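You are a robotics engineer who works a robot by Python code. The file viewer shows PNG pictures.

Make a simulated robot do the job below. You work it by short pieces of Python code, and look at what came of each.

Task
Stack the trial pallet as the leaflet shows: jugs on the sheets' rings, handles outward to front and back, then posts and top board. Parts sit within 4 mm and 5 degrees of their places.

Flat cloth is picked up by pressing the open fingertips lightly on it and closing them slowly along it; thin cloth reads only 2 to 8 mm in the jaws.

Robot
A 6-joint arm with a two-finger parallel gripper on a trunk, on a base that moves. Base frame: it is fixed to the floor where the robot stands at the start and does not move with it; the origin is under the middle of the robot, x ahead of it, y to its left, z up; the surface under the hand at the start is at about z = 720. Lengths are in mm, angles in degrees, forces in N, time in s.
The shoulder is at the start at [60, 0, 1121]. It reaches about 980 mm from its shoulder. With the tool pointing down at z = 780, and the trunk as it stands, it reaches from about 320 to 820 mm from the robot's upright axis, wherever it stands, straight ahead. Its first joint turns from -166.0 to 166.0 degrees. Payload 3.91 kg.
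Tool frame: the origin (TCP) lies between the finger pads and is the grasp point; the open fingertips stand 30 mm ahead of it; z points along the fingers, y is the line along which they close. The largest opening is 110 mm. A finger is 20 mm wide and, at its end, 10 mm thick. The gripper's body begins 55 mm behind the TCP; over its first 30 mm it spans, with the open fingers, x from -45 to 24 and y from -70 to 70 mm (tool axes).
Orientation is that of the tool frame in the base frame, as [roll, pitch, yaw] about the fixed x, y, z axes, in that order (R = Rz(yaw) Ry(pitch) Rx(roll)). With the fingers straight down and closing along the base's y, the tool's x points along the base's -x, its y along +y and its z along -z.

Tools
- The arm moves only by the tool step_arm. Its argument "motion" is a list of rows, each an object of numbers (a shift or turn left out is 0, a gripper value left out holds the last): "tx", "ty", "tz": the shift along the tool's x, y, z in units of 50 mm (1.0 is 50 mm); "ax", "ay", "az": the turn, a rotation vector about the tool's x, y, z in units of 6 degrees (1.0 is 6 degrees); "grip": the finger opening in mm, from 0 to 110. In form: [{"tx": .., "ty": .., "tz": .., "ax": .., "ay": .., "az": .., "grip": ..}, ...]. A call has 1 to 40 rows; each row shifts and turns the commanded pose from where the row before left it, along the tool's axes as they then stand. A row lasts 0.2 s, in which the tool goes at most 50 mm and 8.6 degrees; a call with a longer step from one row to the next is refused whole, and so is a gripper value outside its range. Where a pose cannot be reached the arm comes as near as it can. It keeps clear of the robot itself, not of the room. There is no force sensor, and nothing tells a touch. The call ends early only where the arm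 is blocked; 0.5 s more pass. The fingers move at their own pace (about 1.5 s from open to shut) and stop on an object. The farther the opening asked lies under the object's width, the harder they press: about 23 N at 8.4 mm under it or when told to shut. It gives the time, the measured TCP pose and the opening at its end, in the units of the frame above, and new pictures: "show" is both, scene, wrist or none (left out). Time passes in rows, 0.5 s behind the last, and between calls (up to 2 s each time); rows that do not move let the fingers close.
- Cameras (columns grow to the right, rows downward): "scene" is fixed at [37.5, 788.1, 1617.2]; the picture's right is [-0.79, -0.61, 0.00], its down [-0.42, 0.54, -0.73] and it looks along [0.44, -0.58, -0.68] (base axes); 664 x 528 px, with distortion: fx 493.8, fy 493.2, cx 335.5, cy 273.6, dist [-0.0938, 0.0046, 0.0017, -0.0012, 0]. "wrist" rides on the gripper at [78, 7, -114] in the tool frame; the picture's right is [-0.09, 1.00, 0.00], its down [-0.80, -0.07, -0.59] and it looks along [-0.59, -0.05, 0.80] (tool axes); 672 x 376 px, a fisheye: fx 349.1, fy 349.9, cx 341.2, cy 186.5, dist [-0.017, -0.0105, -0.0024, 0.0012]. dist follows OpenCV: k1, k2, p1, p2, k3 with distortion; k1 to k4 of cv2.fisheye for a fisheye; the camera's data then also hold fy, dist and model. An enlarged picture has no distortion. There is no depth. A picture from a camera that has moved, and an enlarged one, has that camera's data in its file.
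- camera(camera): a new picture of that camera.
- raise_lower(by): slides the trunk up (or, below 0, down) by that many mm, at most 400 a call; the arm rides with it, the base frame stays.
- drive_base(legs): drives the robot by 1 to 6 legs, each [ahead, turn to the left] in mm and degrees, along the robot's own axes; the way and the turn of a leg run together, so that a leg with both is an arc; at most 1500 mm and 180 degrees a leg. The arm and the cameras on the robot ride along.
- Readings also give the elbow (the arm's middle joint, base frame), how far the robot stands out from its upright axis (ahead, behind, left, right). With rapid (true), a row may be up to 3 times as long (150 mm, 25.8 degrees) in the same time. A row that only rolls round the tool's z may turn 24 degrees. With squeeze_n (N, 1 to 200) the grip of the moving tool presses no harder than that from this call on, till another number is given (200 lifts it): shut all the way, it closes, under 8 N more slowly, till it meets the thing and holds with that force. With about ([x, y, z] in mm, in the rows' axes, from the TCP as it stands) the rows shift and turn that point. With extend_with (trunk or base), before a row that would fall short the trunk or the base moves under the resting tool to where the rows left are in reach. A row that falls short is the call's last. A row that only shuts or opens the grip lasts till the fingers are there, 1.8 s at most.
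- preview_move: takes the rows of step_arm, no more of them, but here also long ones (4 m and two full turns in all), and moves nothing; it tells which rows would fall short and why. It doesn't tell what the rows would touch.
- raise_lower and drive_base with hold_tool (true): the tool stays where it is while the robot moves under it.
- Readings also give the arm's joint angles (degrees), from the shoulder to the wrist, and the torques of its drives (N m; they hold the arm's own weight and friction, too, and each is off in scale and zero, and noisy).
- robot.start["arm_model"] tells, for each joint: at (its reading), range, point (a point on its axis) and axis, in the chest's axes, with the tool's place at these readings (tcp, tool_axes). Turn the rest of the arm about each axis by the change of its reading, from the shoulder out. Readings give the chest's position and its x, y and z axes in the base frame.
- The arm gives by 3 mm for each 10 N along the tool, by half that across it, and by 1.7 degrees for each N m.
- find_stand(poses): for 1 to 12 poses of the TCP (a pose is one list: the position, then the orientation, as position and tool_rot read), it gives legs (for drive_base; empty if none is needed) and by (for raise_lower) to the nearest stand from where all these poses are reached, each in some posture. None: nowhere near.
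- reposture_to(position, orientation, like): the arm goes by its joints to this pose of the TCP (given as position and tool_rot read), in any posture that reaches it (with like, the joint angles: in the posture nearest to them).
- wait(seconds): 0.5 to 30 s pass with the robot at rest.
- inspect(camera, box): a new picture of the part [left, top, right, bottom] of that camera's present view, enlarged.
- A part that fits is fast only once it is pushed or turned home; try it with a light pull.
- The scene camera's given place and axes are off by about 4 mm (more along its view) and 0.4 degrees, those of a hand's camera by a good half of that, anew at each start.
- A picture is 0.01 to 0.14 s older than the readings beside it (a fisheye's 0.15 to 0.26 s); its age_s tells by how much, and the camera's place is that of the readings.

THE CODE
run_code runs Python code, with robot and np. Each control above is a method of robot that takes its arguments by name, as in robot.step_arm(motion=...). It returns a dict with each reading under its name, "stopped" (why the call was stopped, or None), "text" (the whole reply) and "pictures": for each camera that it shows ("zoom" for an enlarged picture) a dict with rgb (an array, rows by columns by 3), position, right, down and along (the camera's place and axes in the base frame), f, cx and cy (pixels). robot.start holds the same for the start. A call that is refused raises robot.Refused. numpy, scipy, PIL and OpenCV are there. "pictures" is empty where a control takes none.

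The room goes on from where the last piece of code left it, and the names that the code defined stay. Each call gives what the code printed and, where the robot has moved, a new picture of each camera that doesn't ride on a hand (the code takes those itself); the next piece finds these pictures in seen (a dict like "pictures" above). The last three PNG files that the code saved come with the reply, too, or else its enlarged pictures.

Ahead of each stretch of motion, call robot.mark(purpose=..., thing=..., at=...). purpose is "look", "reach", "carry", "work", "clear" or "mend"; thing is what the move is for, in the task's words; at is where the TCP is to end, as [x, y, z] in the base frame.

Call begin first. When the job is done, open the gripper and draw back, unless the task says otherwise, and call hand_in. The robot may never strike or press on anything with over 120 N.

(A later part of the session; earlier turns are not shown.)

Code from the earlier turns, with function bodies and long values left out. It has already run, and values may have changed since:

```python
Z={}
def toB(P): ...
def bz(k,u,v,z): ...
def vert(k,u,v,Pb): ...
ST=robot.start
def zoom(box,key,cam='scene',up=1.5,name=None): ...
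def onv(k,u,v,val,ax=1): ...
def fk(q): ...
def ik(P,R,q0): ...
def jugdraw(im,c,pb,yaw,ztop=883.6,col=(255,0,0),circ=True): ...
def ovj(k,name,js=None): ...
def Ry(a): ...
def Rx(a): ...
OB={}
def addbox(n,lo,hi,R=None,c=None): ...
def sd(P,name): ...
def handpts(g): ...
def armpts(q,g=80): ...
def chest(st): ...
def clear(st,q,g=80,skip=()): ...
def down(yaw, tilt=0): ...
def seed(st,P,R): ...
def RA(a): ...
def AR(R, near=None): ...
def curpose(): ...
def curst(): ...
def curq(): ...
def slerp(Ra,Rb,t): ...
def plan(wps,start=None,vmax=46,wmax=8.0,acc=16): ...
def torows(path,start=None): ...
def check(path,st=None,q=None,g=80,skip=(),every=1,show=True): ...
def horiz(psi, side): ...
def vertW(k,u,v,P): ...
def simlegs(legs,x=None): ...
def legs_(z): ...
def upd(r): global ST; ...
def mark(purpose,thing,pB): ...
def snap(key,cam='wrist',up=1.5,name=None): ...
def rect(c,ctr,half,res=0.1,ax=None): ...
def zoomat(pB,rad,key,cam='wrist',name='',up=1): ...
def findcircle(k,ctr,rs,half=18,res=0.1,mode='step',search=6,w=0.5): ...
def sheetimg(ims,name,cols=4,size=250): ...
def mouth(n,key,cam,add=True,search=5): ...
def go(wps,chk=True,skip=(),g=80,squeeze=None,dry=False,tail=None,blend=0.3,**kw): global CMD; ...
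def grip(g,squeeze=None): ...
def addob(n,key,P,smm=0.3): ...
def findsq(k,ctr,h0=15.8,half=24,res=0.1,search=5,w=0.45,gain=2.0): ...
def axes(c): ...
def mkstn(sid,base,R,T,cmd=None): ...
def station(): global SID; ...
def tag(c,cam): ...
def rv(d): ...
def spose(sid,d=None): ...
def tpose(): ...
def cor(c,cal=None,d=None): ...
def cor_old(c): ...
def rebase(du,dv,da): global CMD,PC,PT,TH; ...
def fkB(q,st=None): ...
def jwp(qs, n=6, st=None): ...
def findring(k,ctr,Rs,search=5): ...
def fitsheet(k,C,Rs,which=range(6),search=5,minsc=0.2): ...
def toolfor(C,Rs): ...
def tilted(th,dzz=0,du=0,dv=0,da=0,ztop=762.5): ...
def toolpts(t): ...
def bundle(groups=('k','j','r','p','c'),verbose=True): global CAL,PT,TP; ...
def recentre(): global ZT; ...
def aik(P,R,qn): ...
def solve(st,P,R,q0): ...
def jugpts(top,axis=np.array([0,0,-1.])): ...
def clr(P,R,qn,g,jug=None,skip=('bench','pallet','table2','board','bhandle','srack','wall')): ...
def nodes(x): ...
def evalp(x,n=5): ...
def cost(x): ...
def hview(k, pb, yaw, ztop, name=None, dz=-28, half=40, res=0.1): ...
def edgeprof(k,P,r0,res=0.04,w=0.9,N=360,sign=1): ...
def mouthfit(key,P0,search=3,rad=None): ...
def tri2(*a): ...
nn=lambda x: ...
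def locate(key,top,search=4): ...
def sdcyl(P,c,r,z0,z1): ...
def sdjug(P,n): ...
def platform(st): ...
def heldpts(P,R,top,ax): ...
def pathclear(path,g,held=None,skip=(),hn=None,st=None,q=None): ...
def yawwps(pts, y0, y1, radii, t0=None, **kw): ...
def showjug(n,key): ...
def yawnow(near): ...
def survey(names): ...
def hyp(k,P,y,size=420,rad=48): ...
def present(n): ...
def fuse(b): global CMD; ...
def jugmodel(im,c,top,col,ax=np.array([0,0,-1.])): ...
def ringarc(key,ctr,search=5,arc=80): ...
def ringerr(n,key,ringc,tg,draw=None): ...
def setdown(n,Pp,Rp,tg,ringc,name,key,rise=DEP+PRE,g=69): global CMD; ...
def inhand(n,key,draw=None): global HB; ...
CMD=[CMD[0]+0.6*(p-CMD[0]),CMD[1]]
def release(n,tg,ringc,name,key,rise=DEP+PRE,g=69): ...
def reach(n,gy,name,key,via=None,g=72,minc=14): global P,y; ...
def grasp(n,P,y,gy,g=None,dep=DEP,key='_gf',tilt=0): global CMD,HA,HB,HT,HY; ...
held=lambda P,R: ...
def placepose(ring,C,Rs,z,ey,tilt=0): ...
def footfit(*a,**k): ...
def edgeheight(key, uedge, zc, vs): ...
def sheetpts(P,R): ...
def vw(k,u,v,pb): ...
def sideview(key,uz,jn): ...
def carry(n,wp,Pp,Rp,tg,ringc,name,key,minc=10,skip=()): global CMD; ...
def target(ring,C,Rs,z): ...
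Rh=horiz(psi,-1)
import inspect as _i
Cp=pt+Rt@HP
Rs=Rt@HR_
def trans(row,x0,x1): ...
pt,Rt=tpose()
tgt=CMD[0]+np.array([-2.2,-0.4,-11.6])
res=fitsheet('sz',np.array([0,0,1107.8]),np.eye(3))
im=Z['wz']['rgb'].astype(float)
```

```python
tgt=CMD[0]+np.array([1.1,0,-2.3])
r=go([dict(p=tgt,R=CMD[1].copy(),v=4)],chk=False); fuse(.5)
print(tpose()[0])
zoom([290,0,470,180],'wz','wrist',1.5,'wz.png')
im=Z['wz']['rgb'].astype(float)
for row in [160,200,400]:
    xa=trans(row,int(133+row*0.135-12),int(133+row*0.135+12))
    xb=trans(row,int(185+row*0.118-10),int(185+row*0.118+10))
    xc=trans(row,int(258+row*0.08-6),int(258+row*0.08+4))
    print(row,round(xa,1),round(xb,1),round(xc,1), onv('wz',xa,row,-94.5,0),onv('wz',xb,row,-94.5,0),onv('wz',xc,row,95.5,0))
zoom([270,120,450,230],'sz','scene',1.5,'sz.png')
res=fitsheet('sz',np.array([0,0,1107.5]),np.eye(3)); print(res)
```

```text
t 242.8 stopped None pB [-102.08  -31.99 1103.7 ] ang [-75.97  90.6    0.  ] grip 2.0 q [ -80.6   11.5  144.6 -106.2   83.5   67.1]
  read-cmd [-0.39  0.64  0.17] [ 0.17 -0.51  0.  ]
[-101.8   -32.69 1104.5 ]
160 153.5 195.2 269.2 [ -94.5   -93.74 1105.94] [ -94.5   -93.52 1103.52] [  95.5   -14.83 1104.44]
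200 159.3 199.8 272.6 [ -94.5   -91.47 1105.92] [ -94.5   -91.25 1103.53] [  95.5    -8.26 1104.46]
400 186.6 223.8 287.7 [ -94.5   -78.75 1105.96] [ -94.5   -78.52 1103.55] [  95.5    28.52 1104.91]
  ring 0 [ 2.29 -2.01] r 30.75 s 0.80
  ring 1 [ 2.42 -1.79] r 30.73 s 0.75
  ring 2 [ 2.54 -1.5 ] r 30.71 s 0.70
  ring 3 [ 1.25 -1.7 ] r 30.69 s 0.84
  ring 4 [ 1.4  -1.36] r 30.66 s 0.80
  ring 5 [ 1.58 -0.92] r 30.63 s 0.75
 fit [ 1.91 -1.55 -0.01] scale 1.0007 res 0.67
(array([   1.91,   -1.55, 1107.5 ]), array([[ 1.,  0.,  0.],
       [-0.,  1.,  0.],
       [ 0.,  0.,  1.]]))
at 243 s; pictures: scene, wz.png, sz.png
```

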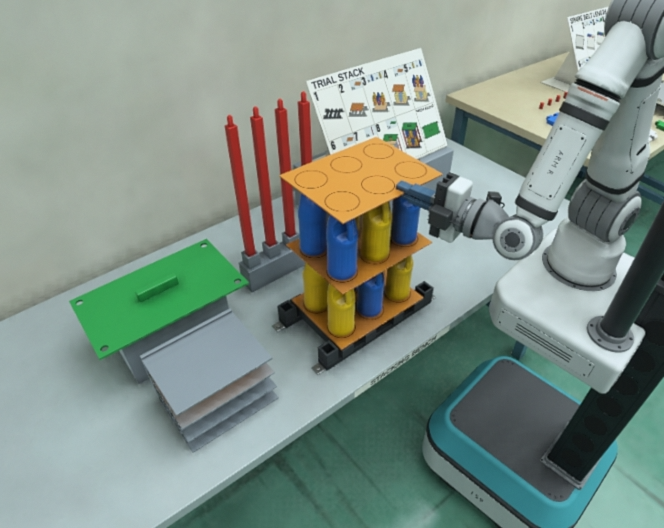

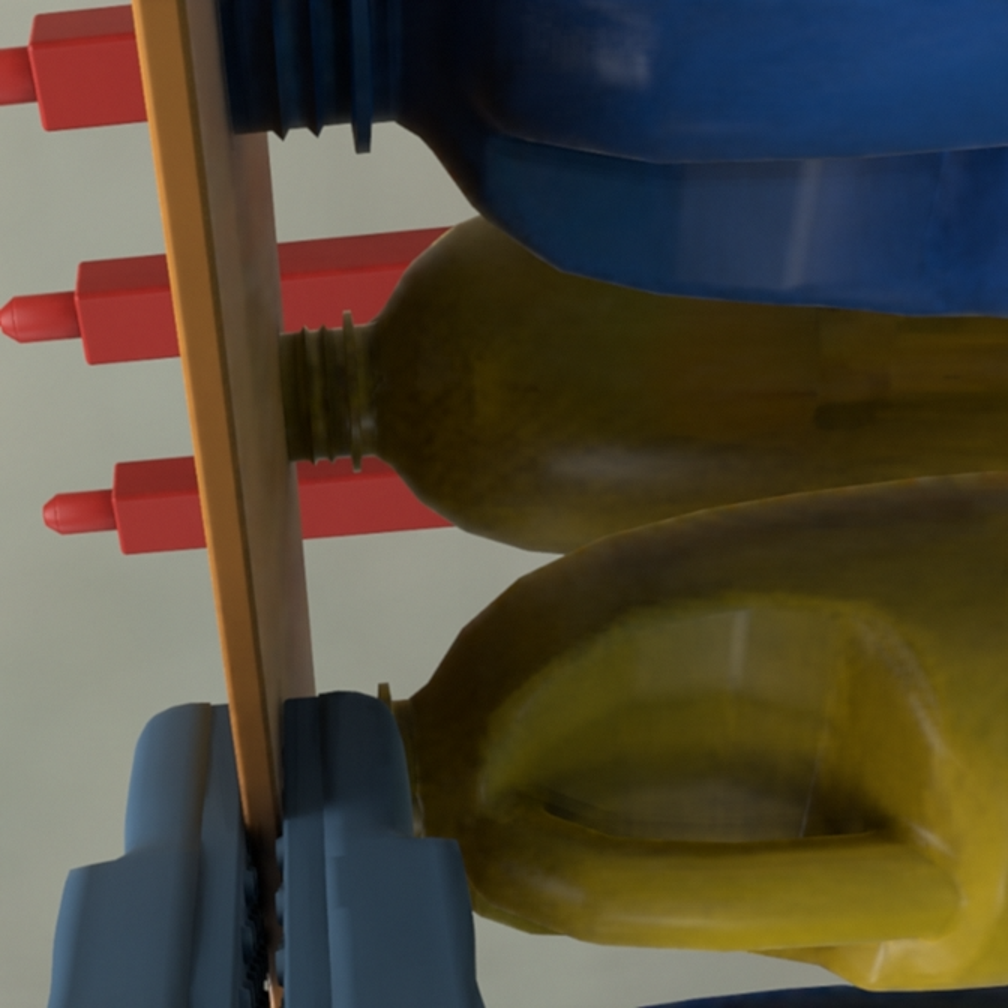

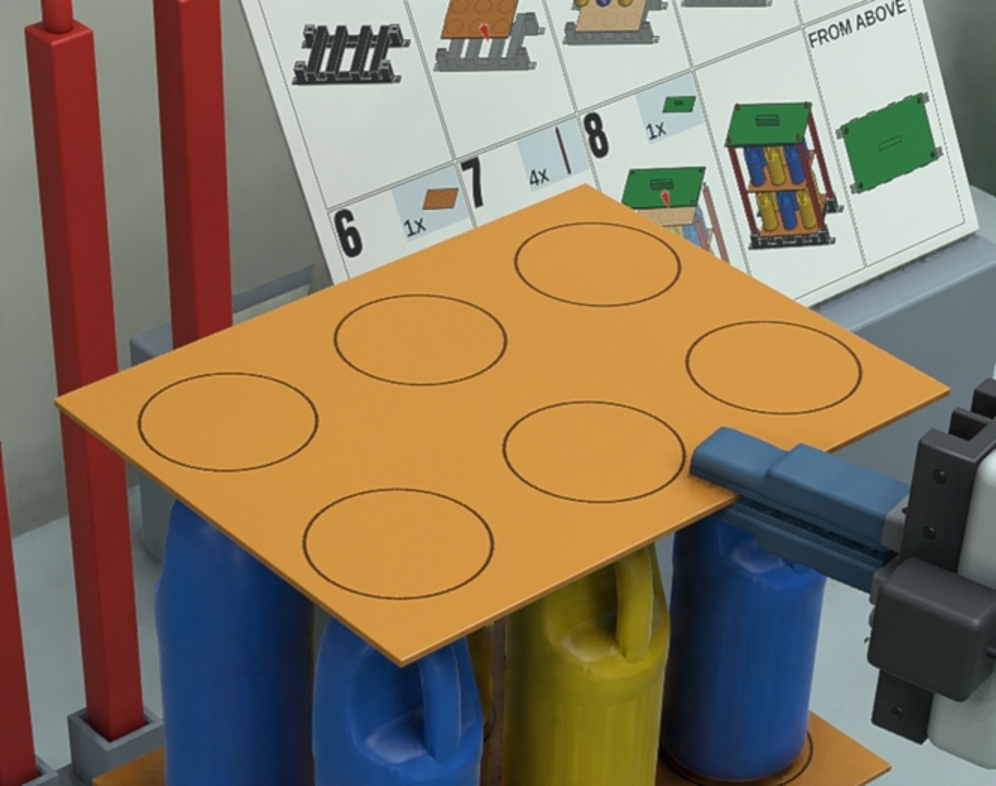

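```python
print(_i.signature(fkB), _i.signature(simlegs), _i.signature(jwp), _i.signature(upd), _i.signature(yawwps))
st=curst(); print(st)
out=fkB(st,curq()) if len(_i.signature(fkB).parameters)==2 else None
print(out)
print(robot.start['arm_model'])
print(ST['text'] if 'text' in ST else ST)
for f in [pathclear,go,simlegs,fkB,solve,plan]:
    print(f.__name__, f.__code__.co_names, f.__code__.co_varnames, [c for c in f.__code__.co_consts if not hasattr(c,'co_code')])
```

```text
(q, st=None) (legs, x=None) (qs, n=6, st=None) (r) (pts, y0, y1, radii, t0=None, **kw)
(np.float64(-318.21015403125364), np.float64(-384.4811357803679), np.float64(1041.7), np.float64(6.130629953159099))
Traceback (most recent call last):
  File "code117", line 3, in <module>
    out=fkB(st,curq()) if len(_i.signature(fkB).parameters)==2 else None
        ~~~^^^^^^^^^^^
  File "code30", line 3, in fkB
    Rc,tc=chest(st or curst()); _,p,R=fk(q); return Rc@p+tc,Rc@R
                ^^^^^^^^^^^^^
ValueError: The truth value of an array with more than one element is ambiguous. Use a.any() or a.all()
at 243 s; pictures: none, as the robot has not moved
```

```python
print(fkB(curq(),st))
print(fk(curq()))
print(robot.start['arm_model'])
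print(ST['text'] if 'text' in ST else ST)
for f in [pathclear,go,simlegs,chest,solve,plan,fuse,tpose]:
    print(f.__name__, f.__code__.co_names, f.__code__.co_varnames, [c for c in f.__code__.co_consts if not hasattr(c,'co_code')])
```

```text
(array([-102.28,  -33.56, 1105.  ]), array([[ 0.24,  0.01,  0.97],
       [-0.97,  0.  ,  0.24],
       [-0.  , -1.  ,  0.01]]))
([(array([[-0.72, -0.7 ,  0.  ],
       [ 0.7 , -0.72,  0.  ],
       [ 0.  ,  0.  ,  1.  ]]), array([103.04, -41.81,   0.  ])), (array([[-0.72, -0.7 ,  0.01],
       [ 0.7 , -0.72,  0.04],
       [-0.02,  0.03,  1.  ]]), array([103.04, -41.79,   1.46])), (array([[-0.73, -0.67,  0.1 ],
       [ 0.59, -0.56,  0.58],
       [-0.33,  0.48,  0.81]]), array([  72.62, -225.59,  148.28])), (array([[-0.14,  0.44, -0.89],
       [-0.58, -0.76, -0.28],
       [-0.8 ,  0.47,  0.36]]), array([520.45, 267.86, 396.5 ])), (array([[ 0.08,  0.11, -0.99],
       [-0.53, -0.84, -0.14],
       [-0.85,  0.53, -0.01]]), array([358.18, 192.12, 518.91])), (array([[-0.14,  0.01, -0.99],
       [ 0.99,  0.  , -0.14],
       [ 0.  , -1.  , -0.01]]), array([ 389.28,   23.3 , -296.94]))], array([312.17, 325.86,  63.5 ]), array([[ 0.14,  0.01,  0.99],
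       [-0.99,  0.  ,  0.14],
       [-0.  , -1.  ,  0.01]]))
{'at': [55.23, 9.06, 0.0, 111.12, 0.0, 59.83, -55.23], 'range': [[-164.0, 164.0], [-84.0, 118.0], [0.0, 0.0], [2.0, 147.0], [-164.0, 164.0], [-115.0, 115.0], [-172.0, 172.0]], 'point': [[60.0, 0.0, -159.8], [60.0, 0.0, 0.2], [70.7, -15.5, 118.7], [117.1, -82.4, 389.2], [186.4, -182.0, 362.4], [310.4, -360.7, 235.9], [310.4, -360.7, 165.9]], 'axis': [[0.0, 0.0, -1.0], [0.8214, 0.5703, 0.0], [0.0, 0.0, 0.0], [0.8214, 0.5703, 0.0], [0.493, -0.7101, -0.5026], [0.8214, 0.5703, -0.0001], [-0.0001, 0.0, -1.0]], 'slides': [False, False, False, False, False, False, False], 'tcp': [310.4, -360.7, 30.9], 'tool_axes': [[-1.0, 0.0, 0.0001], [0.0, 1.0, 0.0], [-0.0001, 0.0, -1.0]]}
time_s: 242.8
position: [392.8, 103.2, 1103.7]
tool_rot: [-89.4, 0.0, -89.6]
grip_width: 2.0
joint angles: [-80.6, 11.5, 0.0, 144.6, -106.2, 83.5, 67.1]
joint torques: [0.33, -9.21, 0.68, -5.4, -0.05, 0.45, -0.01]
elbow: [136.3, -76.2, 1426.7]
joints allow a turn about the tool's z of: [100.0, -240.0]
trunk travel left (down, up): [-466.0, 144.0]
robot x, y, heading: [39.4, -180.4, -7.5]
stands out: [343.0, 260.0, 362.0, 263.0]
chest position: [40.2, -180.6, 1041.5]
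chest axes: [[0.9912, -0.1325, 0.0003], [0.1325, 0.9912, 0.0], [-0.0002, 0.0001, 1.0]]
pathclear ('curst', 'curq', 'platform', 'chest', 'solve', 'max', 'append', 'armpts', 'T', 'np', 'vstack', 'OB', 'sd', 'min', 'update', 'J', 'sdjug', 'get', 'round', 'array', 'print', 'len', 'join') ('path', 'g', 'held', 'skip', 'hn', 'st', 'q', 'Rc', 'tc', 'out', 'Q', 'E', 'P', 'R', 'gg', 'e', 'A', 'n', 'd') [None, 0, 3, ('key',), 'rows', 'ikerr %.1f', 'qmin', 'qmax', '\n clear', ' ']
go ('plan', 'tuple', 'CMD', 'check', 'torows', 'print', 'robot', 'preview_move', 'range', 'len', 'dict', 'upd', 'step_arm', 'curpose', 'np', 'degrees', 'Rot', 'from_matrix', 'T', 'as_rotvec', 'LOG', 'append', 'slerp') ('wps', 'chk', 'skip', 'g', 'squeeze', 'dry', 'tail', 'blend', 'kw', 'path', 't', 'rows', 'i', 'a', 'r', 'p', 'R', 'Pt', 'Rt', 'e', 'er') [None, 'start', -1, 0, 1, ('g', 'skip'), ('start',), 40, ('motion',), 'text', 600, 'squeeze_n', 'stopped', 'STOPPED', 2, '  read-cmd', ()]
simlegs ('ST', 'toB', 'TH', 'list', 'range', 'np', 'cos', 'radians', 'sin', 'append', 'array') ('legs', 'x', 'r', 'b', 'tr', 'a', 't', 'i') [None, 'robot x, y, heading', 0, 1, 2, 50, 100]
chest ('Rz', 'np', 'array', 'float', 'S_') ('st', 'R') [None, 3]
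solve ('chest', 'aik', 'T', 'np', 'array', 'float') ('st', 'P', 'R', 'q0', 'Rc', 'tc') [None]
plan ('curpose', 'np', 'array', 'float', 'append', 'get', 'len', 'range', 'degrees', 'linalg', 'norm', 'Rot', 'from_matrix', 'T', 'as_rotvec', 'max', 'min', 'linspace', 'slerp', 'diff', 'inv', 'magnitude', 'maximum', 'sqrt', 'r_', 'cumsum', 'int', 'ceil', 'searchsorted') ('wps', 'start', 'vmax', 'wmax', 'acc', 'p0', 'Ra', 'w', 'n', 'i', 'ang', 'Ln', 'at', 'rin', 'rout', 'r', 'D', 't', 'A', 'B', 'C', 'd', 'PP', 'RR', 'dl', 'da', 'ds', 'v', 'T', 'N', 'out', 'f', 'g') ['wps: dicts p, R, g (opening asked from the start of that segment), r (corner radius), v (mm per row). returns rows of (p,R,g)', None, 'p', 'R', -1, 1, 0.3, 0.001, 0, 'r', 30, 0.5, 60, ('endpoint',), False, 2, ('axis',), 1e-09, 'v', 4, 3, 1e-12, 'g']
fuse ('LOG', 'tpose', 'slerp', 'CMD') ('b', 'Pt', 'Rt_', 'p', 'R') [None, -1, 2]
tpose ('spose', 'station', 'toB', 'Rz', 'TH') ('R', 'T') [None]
at 243 s; pictures: none, as the robot has not moved
```

```python
zoom([400,250,664,528],'fl','scene',1,'fl.png')
print(Z['fl']['rgb'].shape)
print(toB(np.array(Z['fl']['position'])))
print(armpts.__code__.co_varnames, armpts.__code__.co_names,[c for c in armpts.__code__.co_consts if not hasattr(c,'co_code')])
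for k in OB: print(k, OB[k][0], OB[k][1])
```

```text
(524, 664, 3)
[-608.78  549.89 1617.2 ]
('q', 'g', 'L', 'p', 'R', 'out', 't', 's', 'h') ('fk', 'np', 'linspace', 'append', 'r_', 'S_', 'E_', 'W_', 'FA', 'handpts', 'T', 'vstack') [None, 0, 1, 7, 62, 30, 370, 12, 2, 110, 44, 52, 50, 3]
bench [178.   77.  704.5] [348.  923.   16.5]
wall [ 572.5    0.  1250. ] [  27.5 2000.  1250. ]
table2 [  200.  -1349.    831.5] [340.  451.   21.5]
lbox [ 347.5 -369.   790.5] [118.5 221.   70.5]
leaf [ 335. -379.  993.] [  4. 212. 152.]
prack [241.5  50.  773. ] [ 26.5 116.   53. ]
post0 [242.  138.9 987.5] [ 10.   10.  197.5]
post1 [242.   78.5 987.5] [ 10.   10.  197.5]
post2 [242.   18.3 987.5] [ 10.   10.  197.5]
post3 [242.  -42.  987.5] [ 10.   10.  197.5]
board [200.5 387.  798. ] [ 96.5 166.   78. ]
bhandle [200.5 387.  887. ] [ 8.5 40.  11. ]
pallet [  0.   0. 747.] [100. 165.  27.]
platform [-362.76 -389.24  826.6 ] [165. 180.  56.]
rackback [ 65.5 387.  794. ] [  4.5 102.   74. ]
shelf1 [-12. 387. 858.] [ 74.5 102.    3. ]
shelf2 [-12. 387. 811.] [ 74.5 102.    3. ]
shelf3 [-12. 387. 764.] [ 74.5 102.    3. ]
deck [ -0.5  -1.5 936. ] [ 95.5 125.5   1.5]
at 243 s; pictures: fl.png
```

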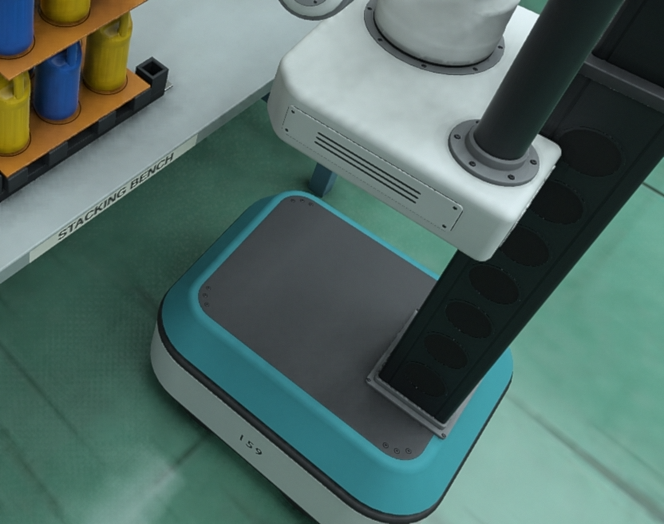

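```python
print('leg foot',bz('fl',320,198,0), 'leg if u=-130', onv('fl',320,190,-130,0))
for (u,v) in [(157,330),(175,378),(300,490),(360,517),(440,505),(513,370)]:
    print((u,v),bz('fl',u,v,200))
print(simlegs([[0,80],[340,0]])[-1], toB(np.r_[ST['robot x, y, heading'][:2],0]))
addbox('deck3',[-95,-126,1104.5],[96,125,1107.8])
print(OB['deck3'])
print(down(90),down(270))
```

```text
leg foot [-128.28 -779.36    0.  ] leg if u=-130 [-130.   -755.79   51.07]
(157, 330) [-182.28 -150.66  200.  ]
(175, 378) [-262.44 -110.33  200.  ]
(300, 490) [-505.53 -128.05  200.  ]
(360, 517) [-585.89 -167.    200.  ]
(440, 505) [-651.99 -276.54  200.  ]
(513, 370) [-612.46 -569.7   200.  ]
[-355.75  -51.66   86.13] [-378.69 -390.88    0.  ]
(array([   0.5 ,   -0.5 , 1106.15]), array([ 95.5 , 125.5 ,   1.65]), array([[1., 0., 0.],
       [0., 1., 0.],
       [0., 0., 1.]]))
[[ 0.  1.  0.]
 [ 1. -0. -0.]
 [ 0.  0. -1.]] [[-0. -1. -0.]
 [-1.  0.  0.]
 [ 0.  0. -1.]]
at 243 s; pictures: none, as the robot has not moved
```

```python
OBsave=dict(OB)
SOCK={'NL':(-78,148),'FL':(78,148),'NR':(-78,-148),'FR':(78,-148)}
def stof(legs,z):
    x=simlegs(legs)[-1]
    return (x[0]+60*np.cos(np.radians(x[2])),x[1]+60*np.sin(np.radians(x[2])),z,x[2])
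def evalpose(st,P,R,g,skip=()):
    az=np.degrees(np.arctan2(P[1]-st[1],P[0]-st[0]))
    yaw=np.degrees(np.arctan2(R[1,0],R[0,0]))%360
    q0=np.array([st[3]-az,25,90,0,65,180-yaw+az])
    q,e=solve(st,np.array(P,float),R,q0)[:2]
    Rc,tc=chest(st)
    A=armpts(q,g)
    return q,e,A,Rc,tc
q,e,A,Rc,tc=evalpose(stof([[0,80],[340,0]],1041.7),[241,139,1141],down(90),40)
print(q,e,A.shape if hasattr(A,'shape') else type(A), A[:25])
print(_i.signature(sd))
```

```text
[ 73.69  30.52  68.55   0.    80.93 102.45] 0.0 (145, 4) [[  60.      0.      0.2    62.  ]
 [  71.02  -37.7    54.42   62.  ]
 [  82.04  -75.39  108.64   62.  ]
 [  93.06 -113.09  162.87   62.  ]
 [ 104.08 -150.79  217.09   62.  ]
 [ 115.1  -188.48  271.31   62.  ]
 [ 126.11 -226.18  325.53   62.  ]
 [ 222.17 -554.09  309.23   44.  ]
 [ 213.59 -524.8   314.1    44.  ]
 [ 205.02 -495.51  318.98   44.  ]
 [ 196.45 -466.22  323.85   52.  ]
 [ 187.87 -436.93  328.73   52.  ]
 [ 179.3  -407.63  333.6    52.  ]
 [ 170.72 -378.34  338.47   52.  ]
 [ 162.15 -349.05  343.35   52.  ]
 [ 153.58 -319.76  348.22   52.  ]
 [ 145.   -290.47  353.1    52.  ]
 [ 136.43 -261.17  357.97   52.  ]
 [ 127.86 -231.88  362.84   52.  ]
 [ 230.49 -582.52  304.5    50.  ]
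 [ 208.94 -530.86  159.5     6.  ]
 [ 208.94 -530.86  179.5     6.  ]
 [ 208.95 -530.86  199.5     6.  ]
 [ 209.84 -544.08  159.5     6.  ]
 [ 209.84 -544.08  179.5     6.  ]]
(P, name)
at 243 s; pictures: none, as the robot has not moved
```

```python
for k,(u,v) in SOCK.items(): addbox('P'+k,[u-10,v-10,738],[u+10,v+10,1133])
def clearance(st,P,R,g,names,nl=20):
    q,e,A,Rc,tc=evalpose(st,P,R,g)
    Pw=A[:nl,:3]@Rc.T+tc
    d={n:(sd(Pw,n)-A[:nl,3]).min() for n in names}
    n=min(d,key=d.get)
    return q,e,d[n],n
tests=[('post0',[241,139,1141],down(90)),('post0up',[241,139,1200],down(90)),('post0pre',[241,139,1235],down(90)),('post3up',[241,-41,1200],down(270)),
 ('NL',[-78,148,1089],down(90)),('NR',[-78,-148,1089],down(270)),('FR',[78,-148,1140],down(270)),
 ('handle',[200,387,908],down(270)),('handle90',[200,387,908],down(90)),('bup',[120,387,1190],down(90)),('bplace',[0,0,1148],down(90))]
for legs,z in [([[0,80],[340,0]],1041.7),([[0,78],[380,0]],1041.7),([[0,77],[300,0]],1041.7),([[0,77],[300,0]],1141.7)]:
    st=stof(legs,z); print(legs,np.round(st))
    for n,P,R in tests:
        q,e,d,nm=clearance(st,P,R,40,['PNL','PNR','PFL','PFR','deck3'])
        print('  ',n,np.round(q),round(e,1),round(d),nm)
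for k in SOCK: del OB['P'+k]
```

```text
[[0, 80], [340, 0]] [-352.    8. 1042.   86.]
   post0 [ 74.  31.  69.   0.  81. 102.] 0.0 109 deck3
   post0up [ 74.  31.  59.   0.  90. 102.] 0.0 109 deck3
   post0pre [ 74.  32.  52.   0.  96. 102.] 0.0 105 deck3
   post3up [ 91.  29.  63.  -0.  89. -95.] 0.0 115 deck3
   NL [ 59. -10. 130.   0.  61. 117.] 0.0 111 PNL
   NR [ 116.   -9.  128.   -0.   61. -120.] 0.0 111 PNR
   FR [ 106.    8.  101.   -0.   71. -110.] 0.0 162 PFR
   handle [ 52.  50.  70.  -0.  59. -56.] 0.0 39 PNL
   handle90 [ 52.  50.  70.   0.  59. 124.] 0.0 39 PNL
   bup [ 47.  30.  61.   0.  88. 129.] 0.0 130 deck3
   bplace [ 87.  -7. 117.   0.  70.  89.] 0.0 195 deck3
[[0, 78], [380, 0]] [-334.   47. 1042.   84.]
   post0 [75. 26. 75.  0. 78. 99.] 0.0 108 deck3
   post0up [75. 26. 66.  0. 87. 99.] 0.0 109 deck3
   post0pre [75. 27. 60.  0. 93. 99.] 0.0 106 deck3
   post3up [ 93.  26.  66.  -0.  87. -99.] 0.0 109 deck3
   NL [ 63. -15. 134.   0.  61. 112.] 0.0 111 PNL
   NR [ 121.   -8.  128.   -0.   61. -127.] 0.0 111 PNR
   FR [ 109.    8.  101.   -0.   71. -115.] 0.0 158 deck3
   handle [ 52.  45.  80.  -0.  54. -57.] 0.0 45 PNL
   handle90 [ 52.  45.  80.   0.  54. 123.] 0.0 45 PNL
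   bup [ 47.  24.  72.   0.  85. 127.] 0.0 128 PNL
   bplace [ 92.  -9. 119.   0.  70.  82.] 0.0 181 deck3
[[0, 77], [300, 0]] [-336.  -33. 1042.   83.]
   post0 [ 66.  30.  70.   0.  80. 107.] 0.0 101 deck3
   post0up [ 66.  30.  61.   0.  90. 107.] 0.0 101 deck3
   post0pre [ 66.  31.  53.   0.  96. 107.] 0.0 97 deck3
   post3up [ 84.  25.  68.  -0.  87. -91.] 0.0 112 deck3
   NL [ 48.  -9. 128.   0.  61. 125.] 0.0 111 PNL
   NR [ 107.  -14.  133.   -0.   61. -114.] 0.0 111 PNR
   FR [  99.    4.  106.   -0.   70. -105.] 0.0 162 PFR
   handle [ 45.  52.  67.  -0.  61. -52.] 0.0 31 PNL
   handle90 [ 45.  52.  67.   0.  61. 128.] 0.0 31 PNL
   bup [ 40.  33.  57.  -0.  90. 133.] 0.0 112 deck3
   bplace [ 77.  -9. 119.   0.  70.  96.] 0.0 183 deck3
[[0, 77], [300, 0]] [-336.  -33. 1142.   83.]
   post0 [ 66.  33.  81.   0.  67. 107.] 0.0 151 deck3
   post0up [ 66.  30.  75.   0.  75. 107.] 0.0 156 deck3
   post0pre [ 66.  30.  71.   0.  80. 107.] 0.0 158 deck3
   post3up [ 84.  27.  81.  -0.  72. -91.] 0.0 162 deck3
   NL [ 48.  -0. 138.   0.  42. 125.] 0.0 111 PNL
   NR [ 107.   -5.  142.   -0.   42. -114.] 0.0 111 PNR
   FR [  99.   10.  116.   -0.   54. -105.] 0.0 162 PFR
   handle [ 45.  60.  68.  -0.  52. -52.] 0.0 73 PNL
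   handle90 [ 45.  60.  68.   0.  52. 128.] 0.0 73 PNL
   bup [ 40.  34.  71.  -0.  75. 133.] 0.0 164 deck3
   bplace [ 77.  -3. 129.   0.  53.  96.] 0.0 181 deck3
at 243 s; pictures: none, as the robot has not moved
```

```python
mark('clear','third sheet',CMD[0]+[-45,0,0])
grip(18)
```

```text
t 243.6 stopped None pB [-101.45  -32.45 1103.5 ] ang [-152.     90.41   75.93] grip 18.0 q [ -80.6   11.4  144.6 -106.    83.1   66.6]
at 244 s; pictures: scene
```

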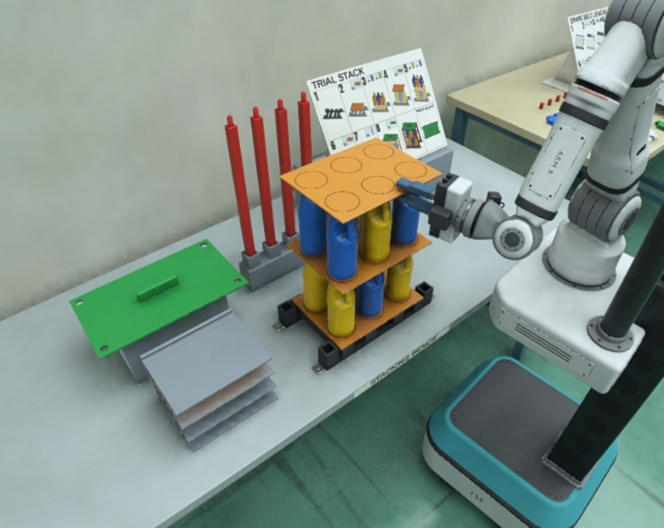

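```python
zoom([290,0,470,180],'wz','wrist',1.5,'wz.png')
zoom([270,120,450,230],'sz','scene',1.5,'sz.png')
res=fitsheet('sz',np.array([0,0,1107.5]),np.eye(3)); print(res)
print(tpose(),CMD)
```

```text
ring 0 [ 0.61 -0.92] r 30.52 s 0.83
  ring 1 [ 1.   -0.72] r 30.51 s 0.79
  ring 2 [ 1.41 -0.48] r 30.51 s 0.75
  ring 3 [ 0.75 -1.5 ] r 30.53 s 0.86
  ring 4 [ 1.14 -1.3 ] r 30.54 s 0.83
  ring 5 [ 1.52 -1.06] r 30.52 s 0.79
 fit [ 1.07 -1.    0.29] scale 0.9978 res 0.09
(array([   1.07,   -1.  , 1107.5 ]), array([[ 1.  , -0.01,  0.  ],
       [ 0.01,  1.  ,  0.  ],
       [ 0.  ,  0.  ,  1.  ]]))
(array([-101.65,  -32.58, 1103.99]), array([[ 0.24,  0.  ,  0.97],
       [-0.97, -0.  ,  0.24],
       [ 0.  , -1.  ,  0.  ]])) [array([-101.74,  -32.66, 1104.02]), array([[ 0.24,  0.  ,  0.97],
       [-0.97,  0.  ,  0.24],
       [ 0.  , -1.  ,  0.  ]])]
at 244 s; pictures: wz.png, sz.png
```

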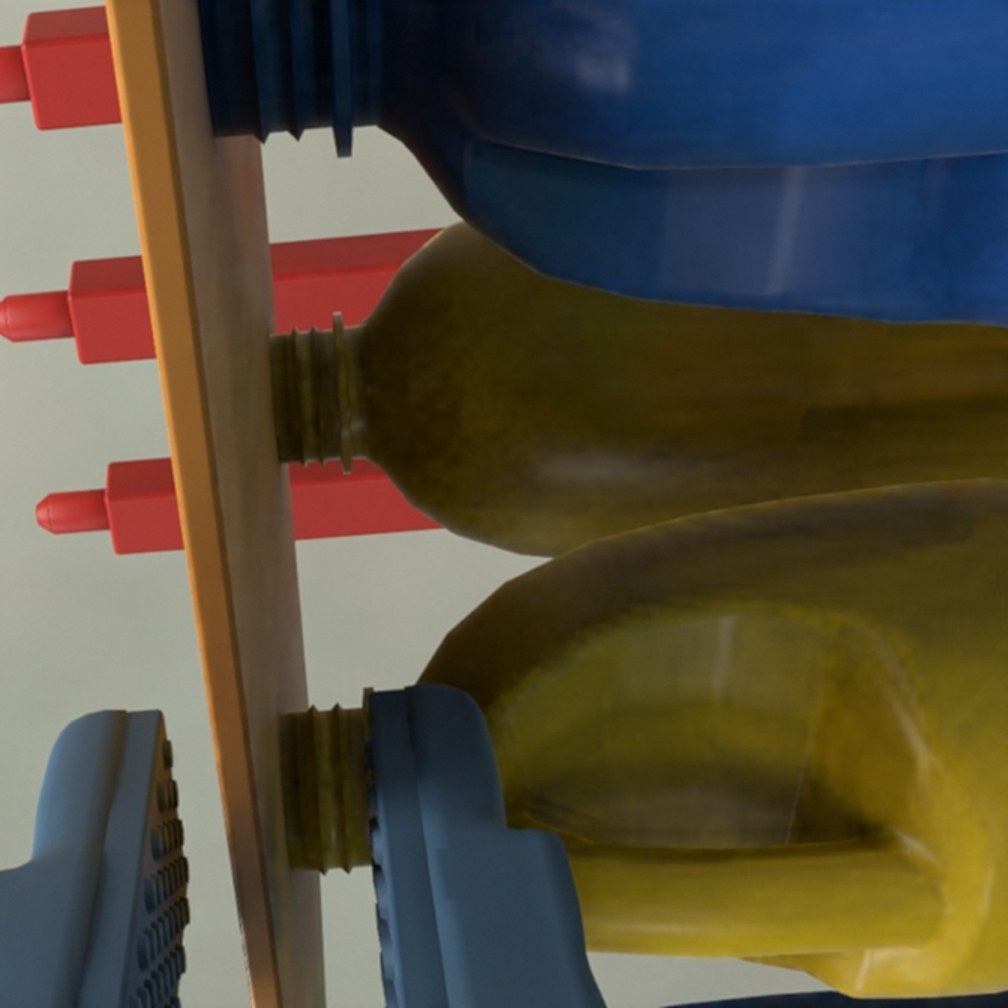

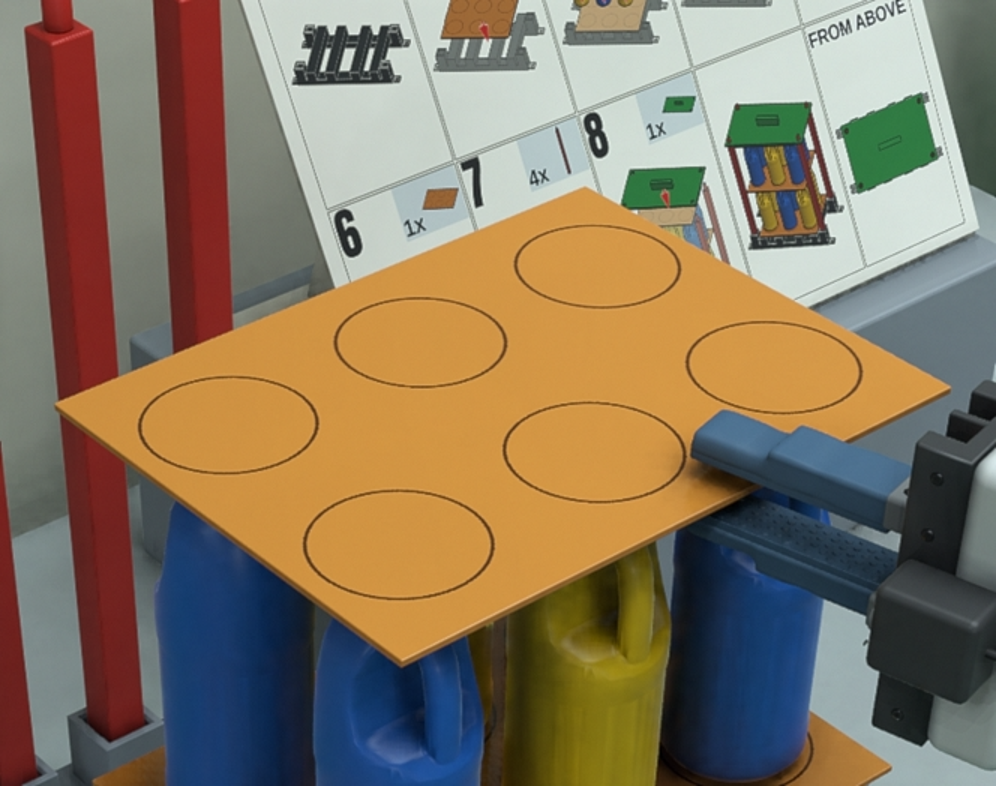

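```python
st=curst(); qc=curq()
P1=CMD[0]+np.array([-50,0,1.5])
P2=P1+np.array([-6,14,55])
q2=solve(st,P2,Rh,qc)[0]
Pend=np.array([0,60,1245.]); Rend=down(90)
qe=solve(st,Pend,Rend,np.array([-48,25,70,0,85,144.]))[0]
print(q2,qe)
wj=jwp([q2,qe],n=6)
for w in wj: print(np.round(w['p']), {k:w[k] for k in w if k not in('p','R')})
W=[dict(p=P1,R=Rh,v=25,r=12),dict(p=P2,R=Rh,r=25)]+[dict(w,g=44) for w in wj if np.linalg.norm(w['p']-P2)>1]
path=plan(W,start=tuple(CMD))
o=pathclear(path,18)
for p in path: print(np.round(p[0]),p[2])
print(robot.preview_move(motion=torows(path))['text'])
```

```text
[-90.85   4.63 139.25 -95.67  85.87  54.08] [-48.29  20.85  67.54  -0.    91.62 144.42]
[-116.  -24. 1166.] {'r': 500}
[ -87.  -26. 1167.] {'r': 500}
[ -68.  -18. 1169.] {'r': 500}
[ -50.    3. 1179.] {'r': 500}
[ -28.   31. 1203.] {'r': 500}
rows 26 ikerr 0.0 qmin [ -90.    6.   79. -104.   84.   57.] qmax [-55.  18. 144. -16.  91. 129.] 
 clear 5:deck3 13:deck3 26:deck3 38 29:deck3 24:deck3 21:deck3 20:deck3 20:deck3 21:deck3 21:deck3 22:deck3 22:deck3 23:deck3 25:deck3 26:deck3 28:deck3 31 34 38 43 48 52 57 60 61
[-113.  -33. 1104.] None
[-136.  -33. 1105.] None
[-153.  -29. 1119.] None
[-154.  -21. 1153.] None
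[-145.  -20. 1162.] 44
[-135.  -22. 1164.] 44
[-126.  -23. 1165.] 44
[-117.  -24. 1166.] 44
[-110.  -24. 1166.] 44
[-103.  -25. 1167.] 44
[ -96.  -25. 1167.] 44
[ -90.  -25. 1167.] 44
[ -85.  -24. 1167.] 44
[ -79.  -23. 1168.] 44
[ -75.  -21. 1168.] 44
[ -70.  -18. 1169.] 44
[ -66.  -14. 1171.] 44
[ -61.  -10. 1172.] 44
[ -57.   -5. 1175.] 44
[ -53.   -0. 1178.] 44
[ -48.    6. 1182.] 44
[ -43.   12. 1187.] 44
[ -37.   19. 1193.] 44
[ -33.   26. 1198.] 44
[ -29.   30. 1202.] 44
[ -28.   31. 1203.] 44
every row is in reach
at 244 s; pictures: scene
```

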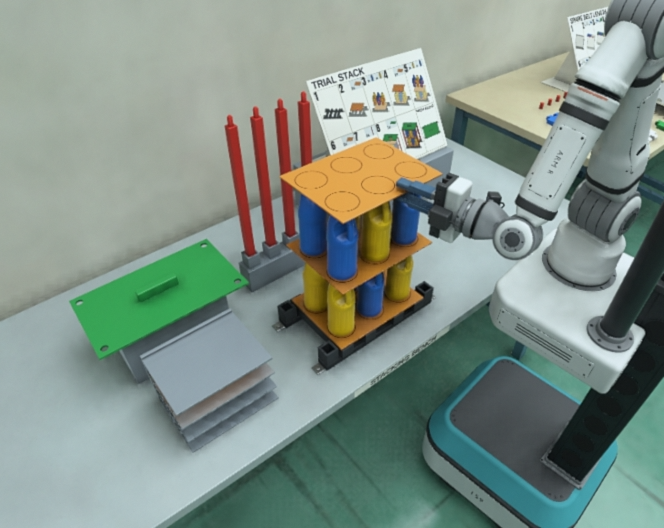

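```python
P1=CMD[0]+np.array([-50,0,1.5])
P2=P1+np.array([-4,10,75])
Pend=np.array([110,-45,1250.]); Rend=down(270)
W=[dict(p=P1,R=Rh,v=25,r=12),dict(p=P2,R=Rh,r=35),dict(p=Pend,R=Rend,g=44)]
path=plan(W,start=tuple(CMD))
o=pathclear(path,18)
q=curq()
for p in path:
    q=solve(st,p[0],p[1],q)[0]; print(np.round(p[0]),p[2],np.round(q))
print(robot.preview_move(motion=torows(path))['text'])
```

```text
rows 17 ikerr 0.0 qmin [ -90.   -8.   67. -104.   52.  -52.] qmax [-32.  21. 144.  -0.  92.  67.] 
 clear 5:deck3 13:deck3 25:deck3 42 42 44 48 52 58 64 70 78 86 94 102 99 95
[-113.  -33. 1104.] None [ -83.   11.  144. -104.   84.   67.]
[-137.  -33. 1105.] None [ -87.   11.  144. -100.   86.   66.]
[-153.  -31. 1120.] None [-90.   9. 143. -97.  86.  63.]
[-153.  -26. 1159.] None [-90.   4. 140. -96.  85.  54.]
[-133.  -25. 1185.] 44 [-86.  -2. 136. -92.  77.  45.]
[-111.  -26. 1192.] 44 [-81.  -5. 133. -87.  69.  37.]
[ -88.  -28. 1198.] 44 [-76.  -7. 129. -79.  62.  28.]
[ -65.  -30. 1204.] 44 [-70.  -8. 125. -70.  56.  17.]
[ -42.  -32. 1210.] 44 [-64.  -7. 120. -58.  53.   4.]
[ -20.  -34. 1216.] 44 [-58.  -6. 114. -45.  52.  -9.]
[   3.  -36. 1222.] 44 [-52.  -3. 107. -33.  55. -22.]
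[  26.  -38. 1228.] 44 [-47.   1. 100. -23.  60. -32.]
[  49.  -40. 1234.] 44 [-43.   5.  92. -15.  67. -40.]
[  71.  -42. 1240.] 44 [-38.  10.  84.  -8.  75. -46.]
[  92.  -43. 1245.] 44 [-35.  16.  75.  -3.  84. -49.]
[ 105.  -45. 1249.] 44 [-33.  19.  69.  -1.  90. -51.]
[ 110.  -45. 1250.] 44 [-32.  21.  67.  -0.  92. -52.]
every row is in reach
at 244 s; pictures: scene
```

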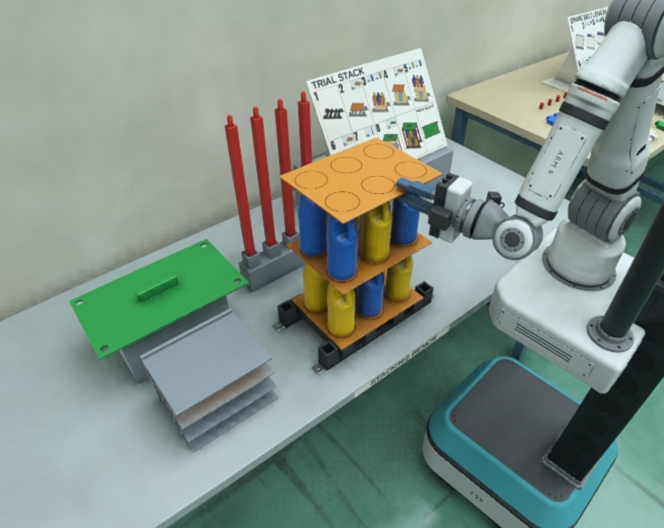

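```python
mark('clear','third sheet',Pend)
r=go(W,chk=False); fuse(.5)
```

```text
t 247.5 stopped None pB [ 110.35  -47.46 1248.7 ] ang [-89.97  -0.1   -0.  ] grip 44.2 q [-32.2  20.8  67.    0.   92.4 -51.8]
  read-cmd [ 0.35 -2.46 -1.3 ] [-0.    0.1   0.03]
at 247 s; pictures: scene
```

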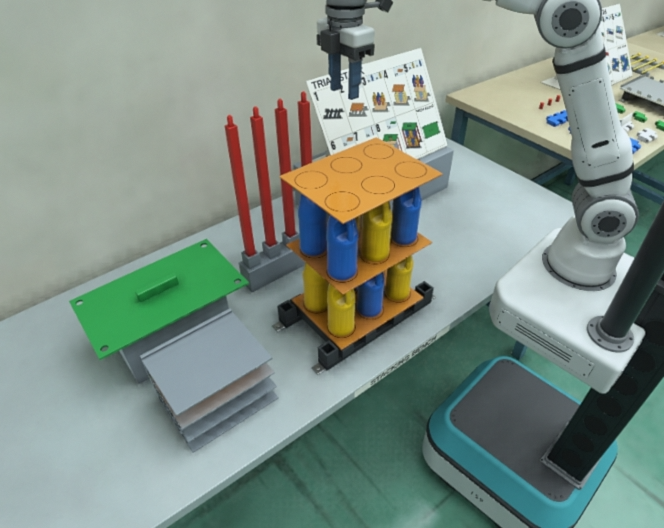

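```python
zoom([270,120,450,230],'sz','scene',1.5,'sz.png')
res=fitsheet('sz',np.array([0,0,1107.5]),np.eye(3)); print(res)
snap('w2','wrist',2,'w2.png')
```

```text
ring 0 [ 0.61 -0.92] r 30.51 s 0.83
  ring 1 [ 1.02 -0.71] r 30.52 s 0.79
  ring 2 [ 1.4  -0.48] r 30.50 s 0.74
  ring 3 [ 0.74 -1.49] r 30.52 s 0.88
  ring 4 [ 1.15 -1.3 ] r 30.53 s 0.83
  ring 5 [ 1.53 -1.06] r 30.52 s 0.78
 fit [ 1.08 -1.    0.29] scale 0.9978 res 0.09
(array([   1.08,   -1.  , 1107.5 ]), array([[ 1.  , -0.01,  0.  ],
       [ 0.01,  1.  ,  0.  ],
       [ 0.  ,  0.  ,  1.  ]]))
at 247 s; pictures: sz.png, w2.png
```

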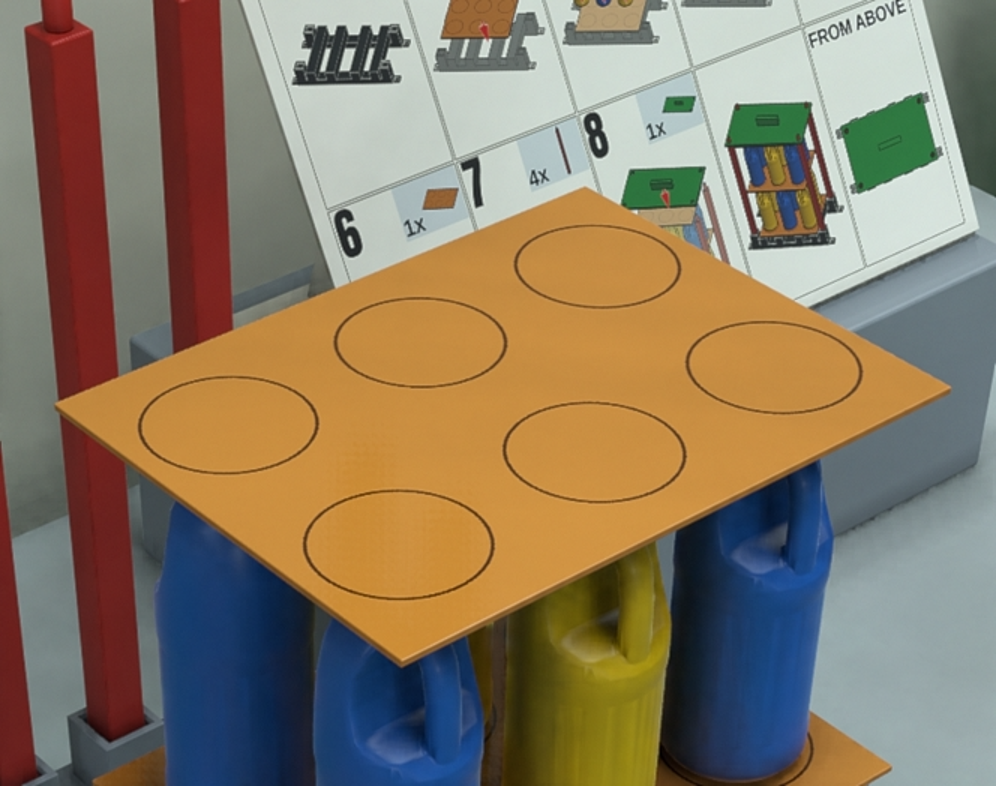

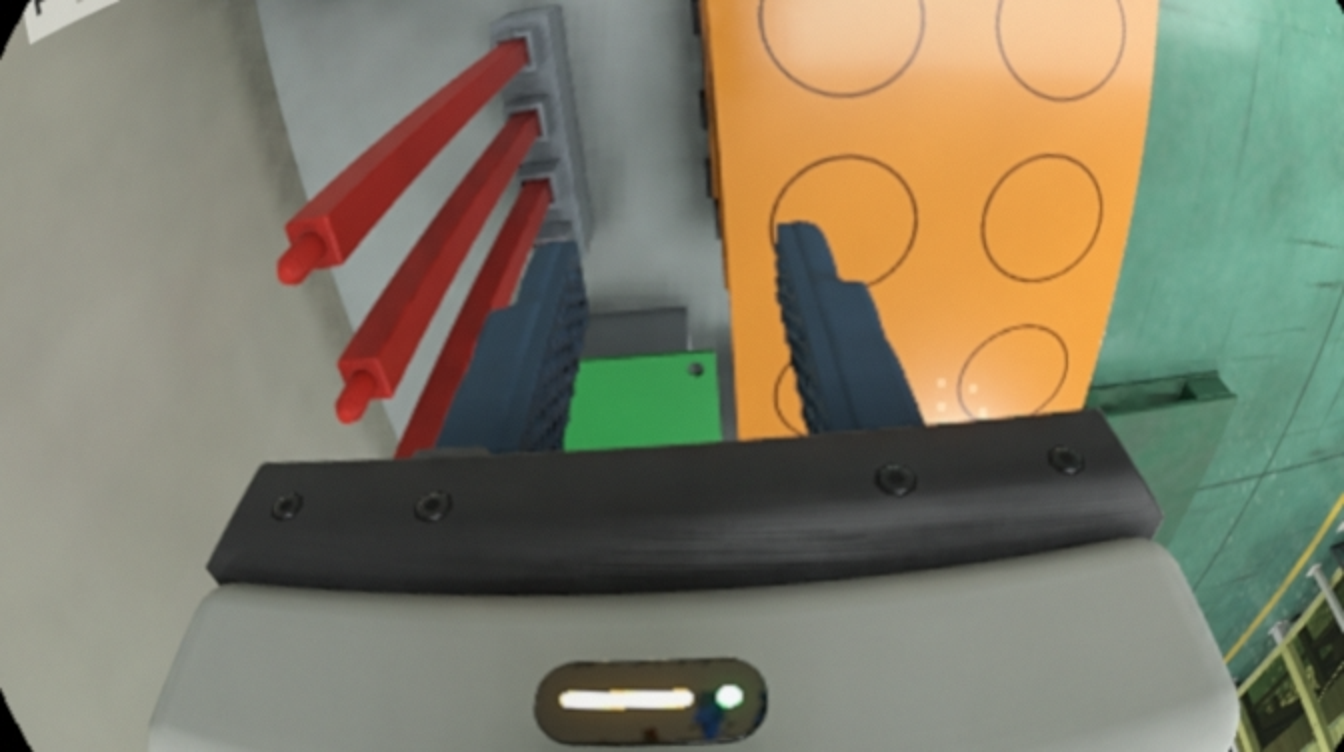

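```python
print(tpose())
zoom([125,85,215,225],'pw1','wrist',1,'pw1.png')
zoom([215,80,325,150],'ps1','scene',1.5,'ps1.png')
zoom([225,0,305,110],'pb1','wrist',1,'pb1.png')
for k in ['pw1','ps1','pb1']: print(Z[k]['rgb'].shape)
zoom([360,0,590,160],'rw','wrist',1,None)
print(fitsheet('rw',np.array([0,0,1107.5]),np.eye(3),which=[1,2,4,5]))
```

```text
(array([ 110.06,  -46.26, 1248.96]), array([[ 0., -1., -0.],
       [-1., -0., -0.],
       [ 0.,  0., -1.]]))
(672, 672, 3)
(786, 996, 3)
(672, 672, 3)
  ring 1 [ 0.17 -1.18] r 30.53 s 0.65
  ring 2 [ 0.67 -1.  ] r 30.64 s 0.60
  ring 4 [ 0.11 -1.72] r 30.55 s 0.90
  ring 5 [ 0.41 -1.59] r 30.65 s 0.57
 fit [ 0.11 -1.37  0.31] scale 1.0001 res 0.16
(array([   0.11,   -1.37, 1107.5 ]), array([[ 1.  , -0.01,  0.  ],
       [ 0.01,  1.  ,  0.  ],
       [ 0.  ,  0.  ,  1.  ]]))
at 247 s; pictures: ps1.png, pb1.png, rw.png
```

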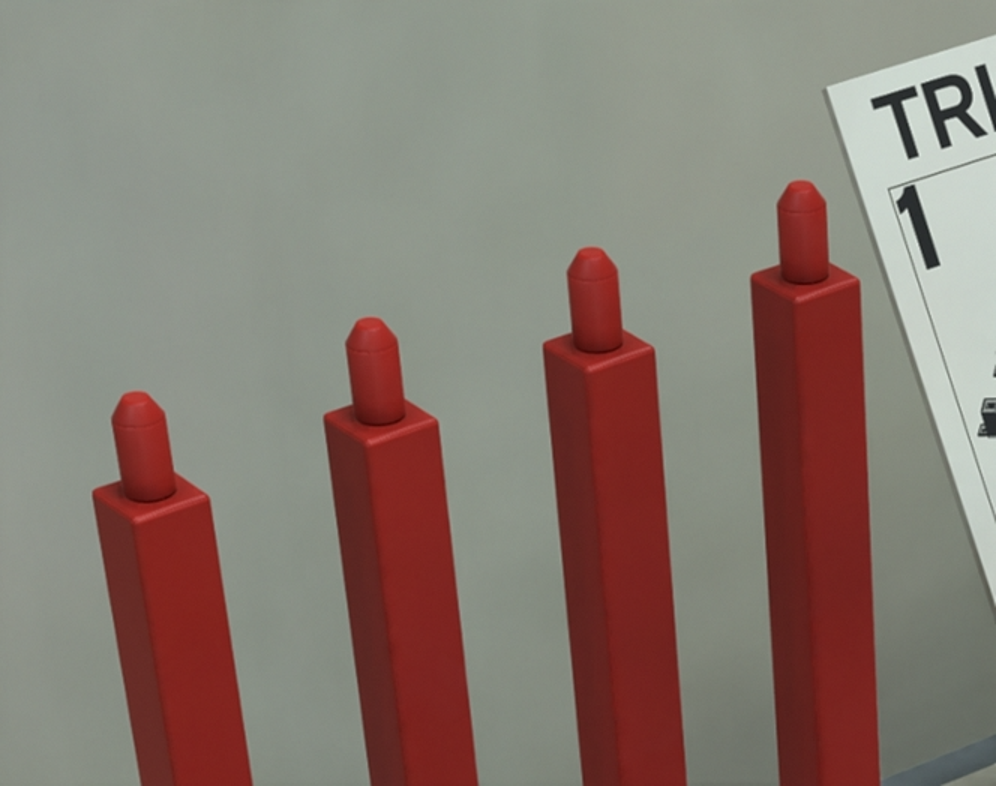

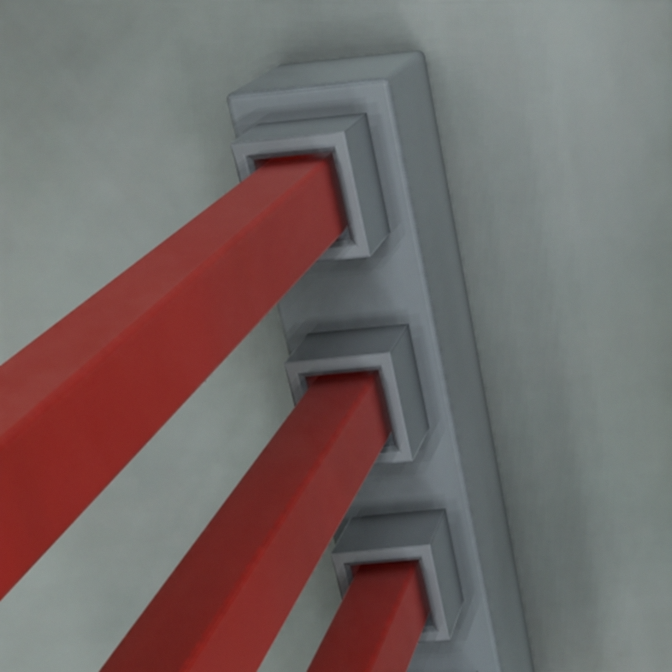

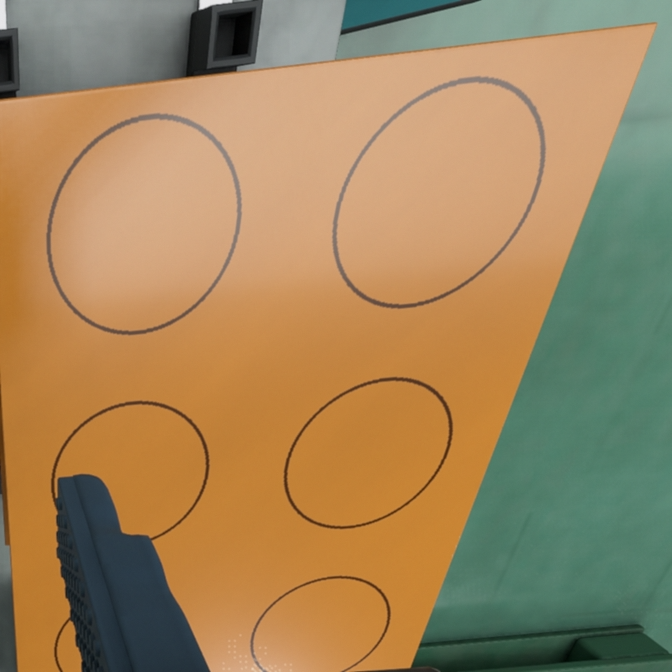

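```python
mark('reach','post',CMD[0])
r=robot.drive_base(legs=[[0,79],[360,0]],hold_tool=True)
upd(r)
print(r['text'])
print(curst())
```

```text
t 266.6 stopped None pB [ 107.89  -45.8  1248.6 ] ang [-89.57   0.     0.  ] grip 44.2 q [ 94.9   2.6  91.1   0.   86.3 -99.7]
time_s: 266.6
position: [593.6, 40.3, 1248.6]
tool_rot: [180.0, 0.0, -103.2]
grip_width: 44.2
joint angles: [94.9, 2.6, 0.0, 91.1, 0.0, 86.3, -99.7]
joint torques: [-0.16, -11.64, 0.35, -9.2, 0.12, -0.09, -0.04]
elbow: [249.7, 184.3, 1438.0]
trunk travel left (down, up): [-466.0, 144.0]
robot x, y, heading: [184.4, 148.1, 72.2]
stands out: [260.0, 260.0, 263.0, 484.0]
chest position: [181.6, 148.1, 1039.8]
chest axes: [[0.3093, 0.951, 0.0001], [-0.951, 0.3093, 0.0], [-0.0001, -0.0001, 1.0]]
(np.float64(-313.54921622742563), np.float64(21.717114006633125), np.float64(1040.0), np.float64(85.8306299531591))
at 267 s; pictures: scene
```

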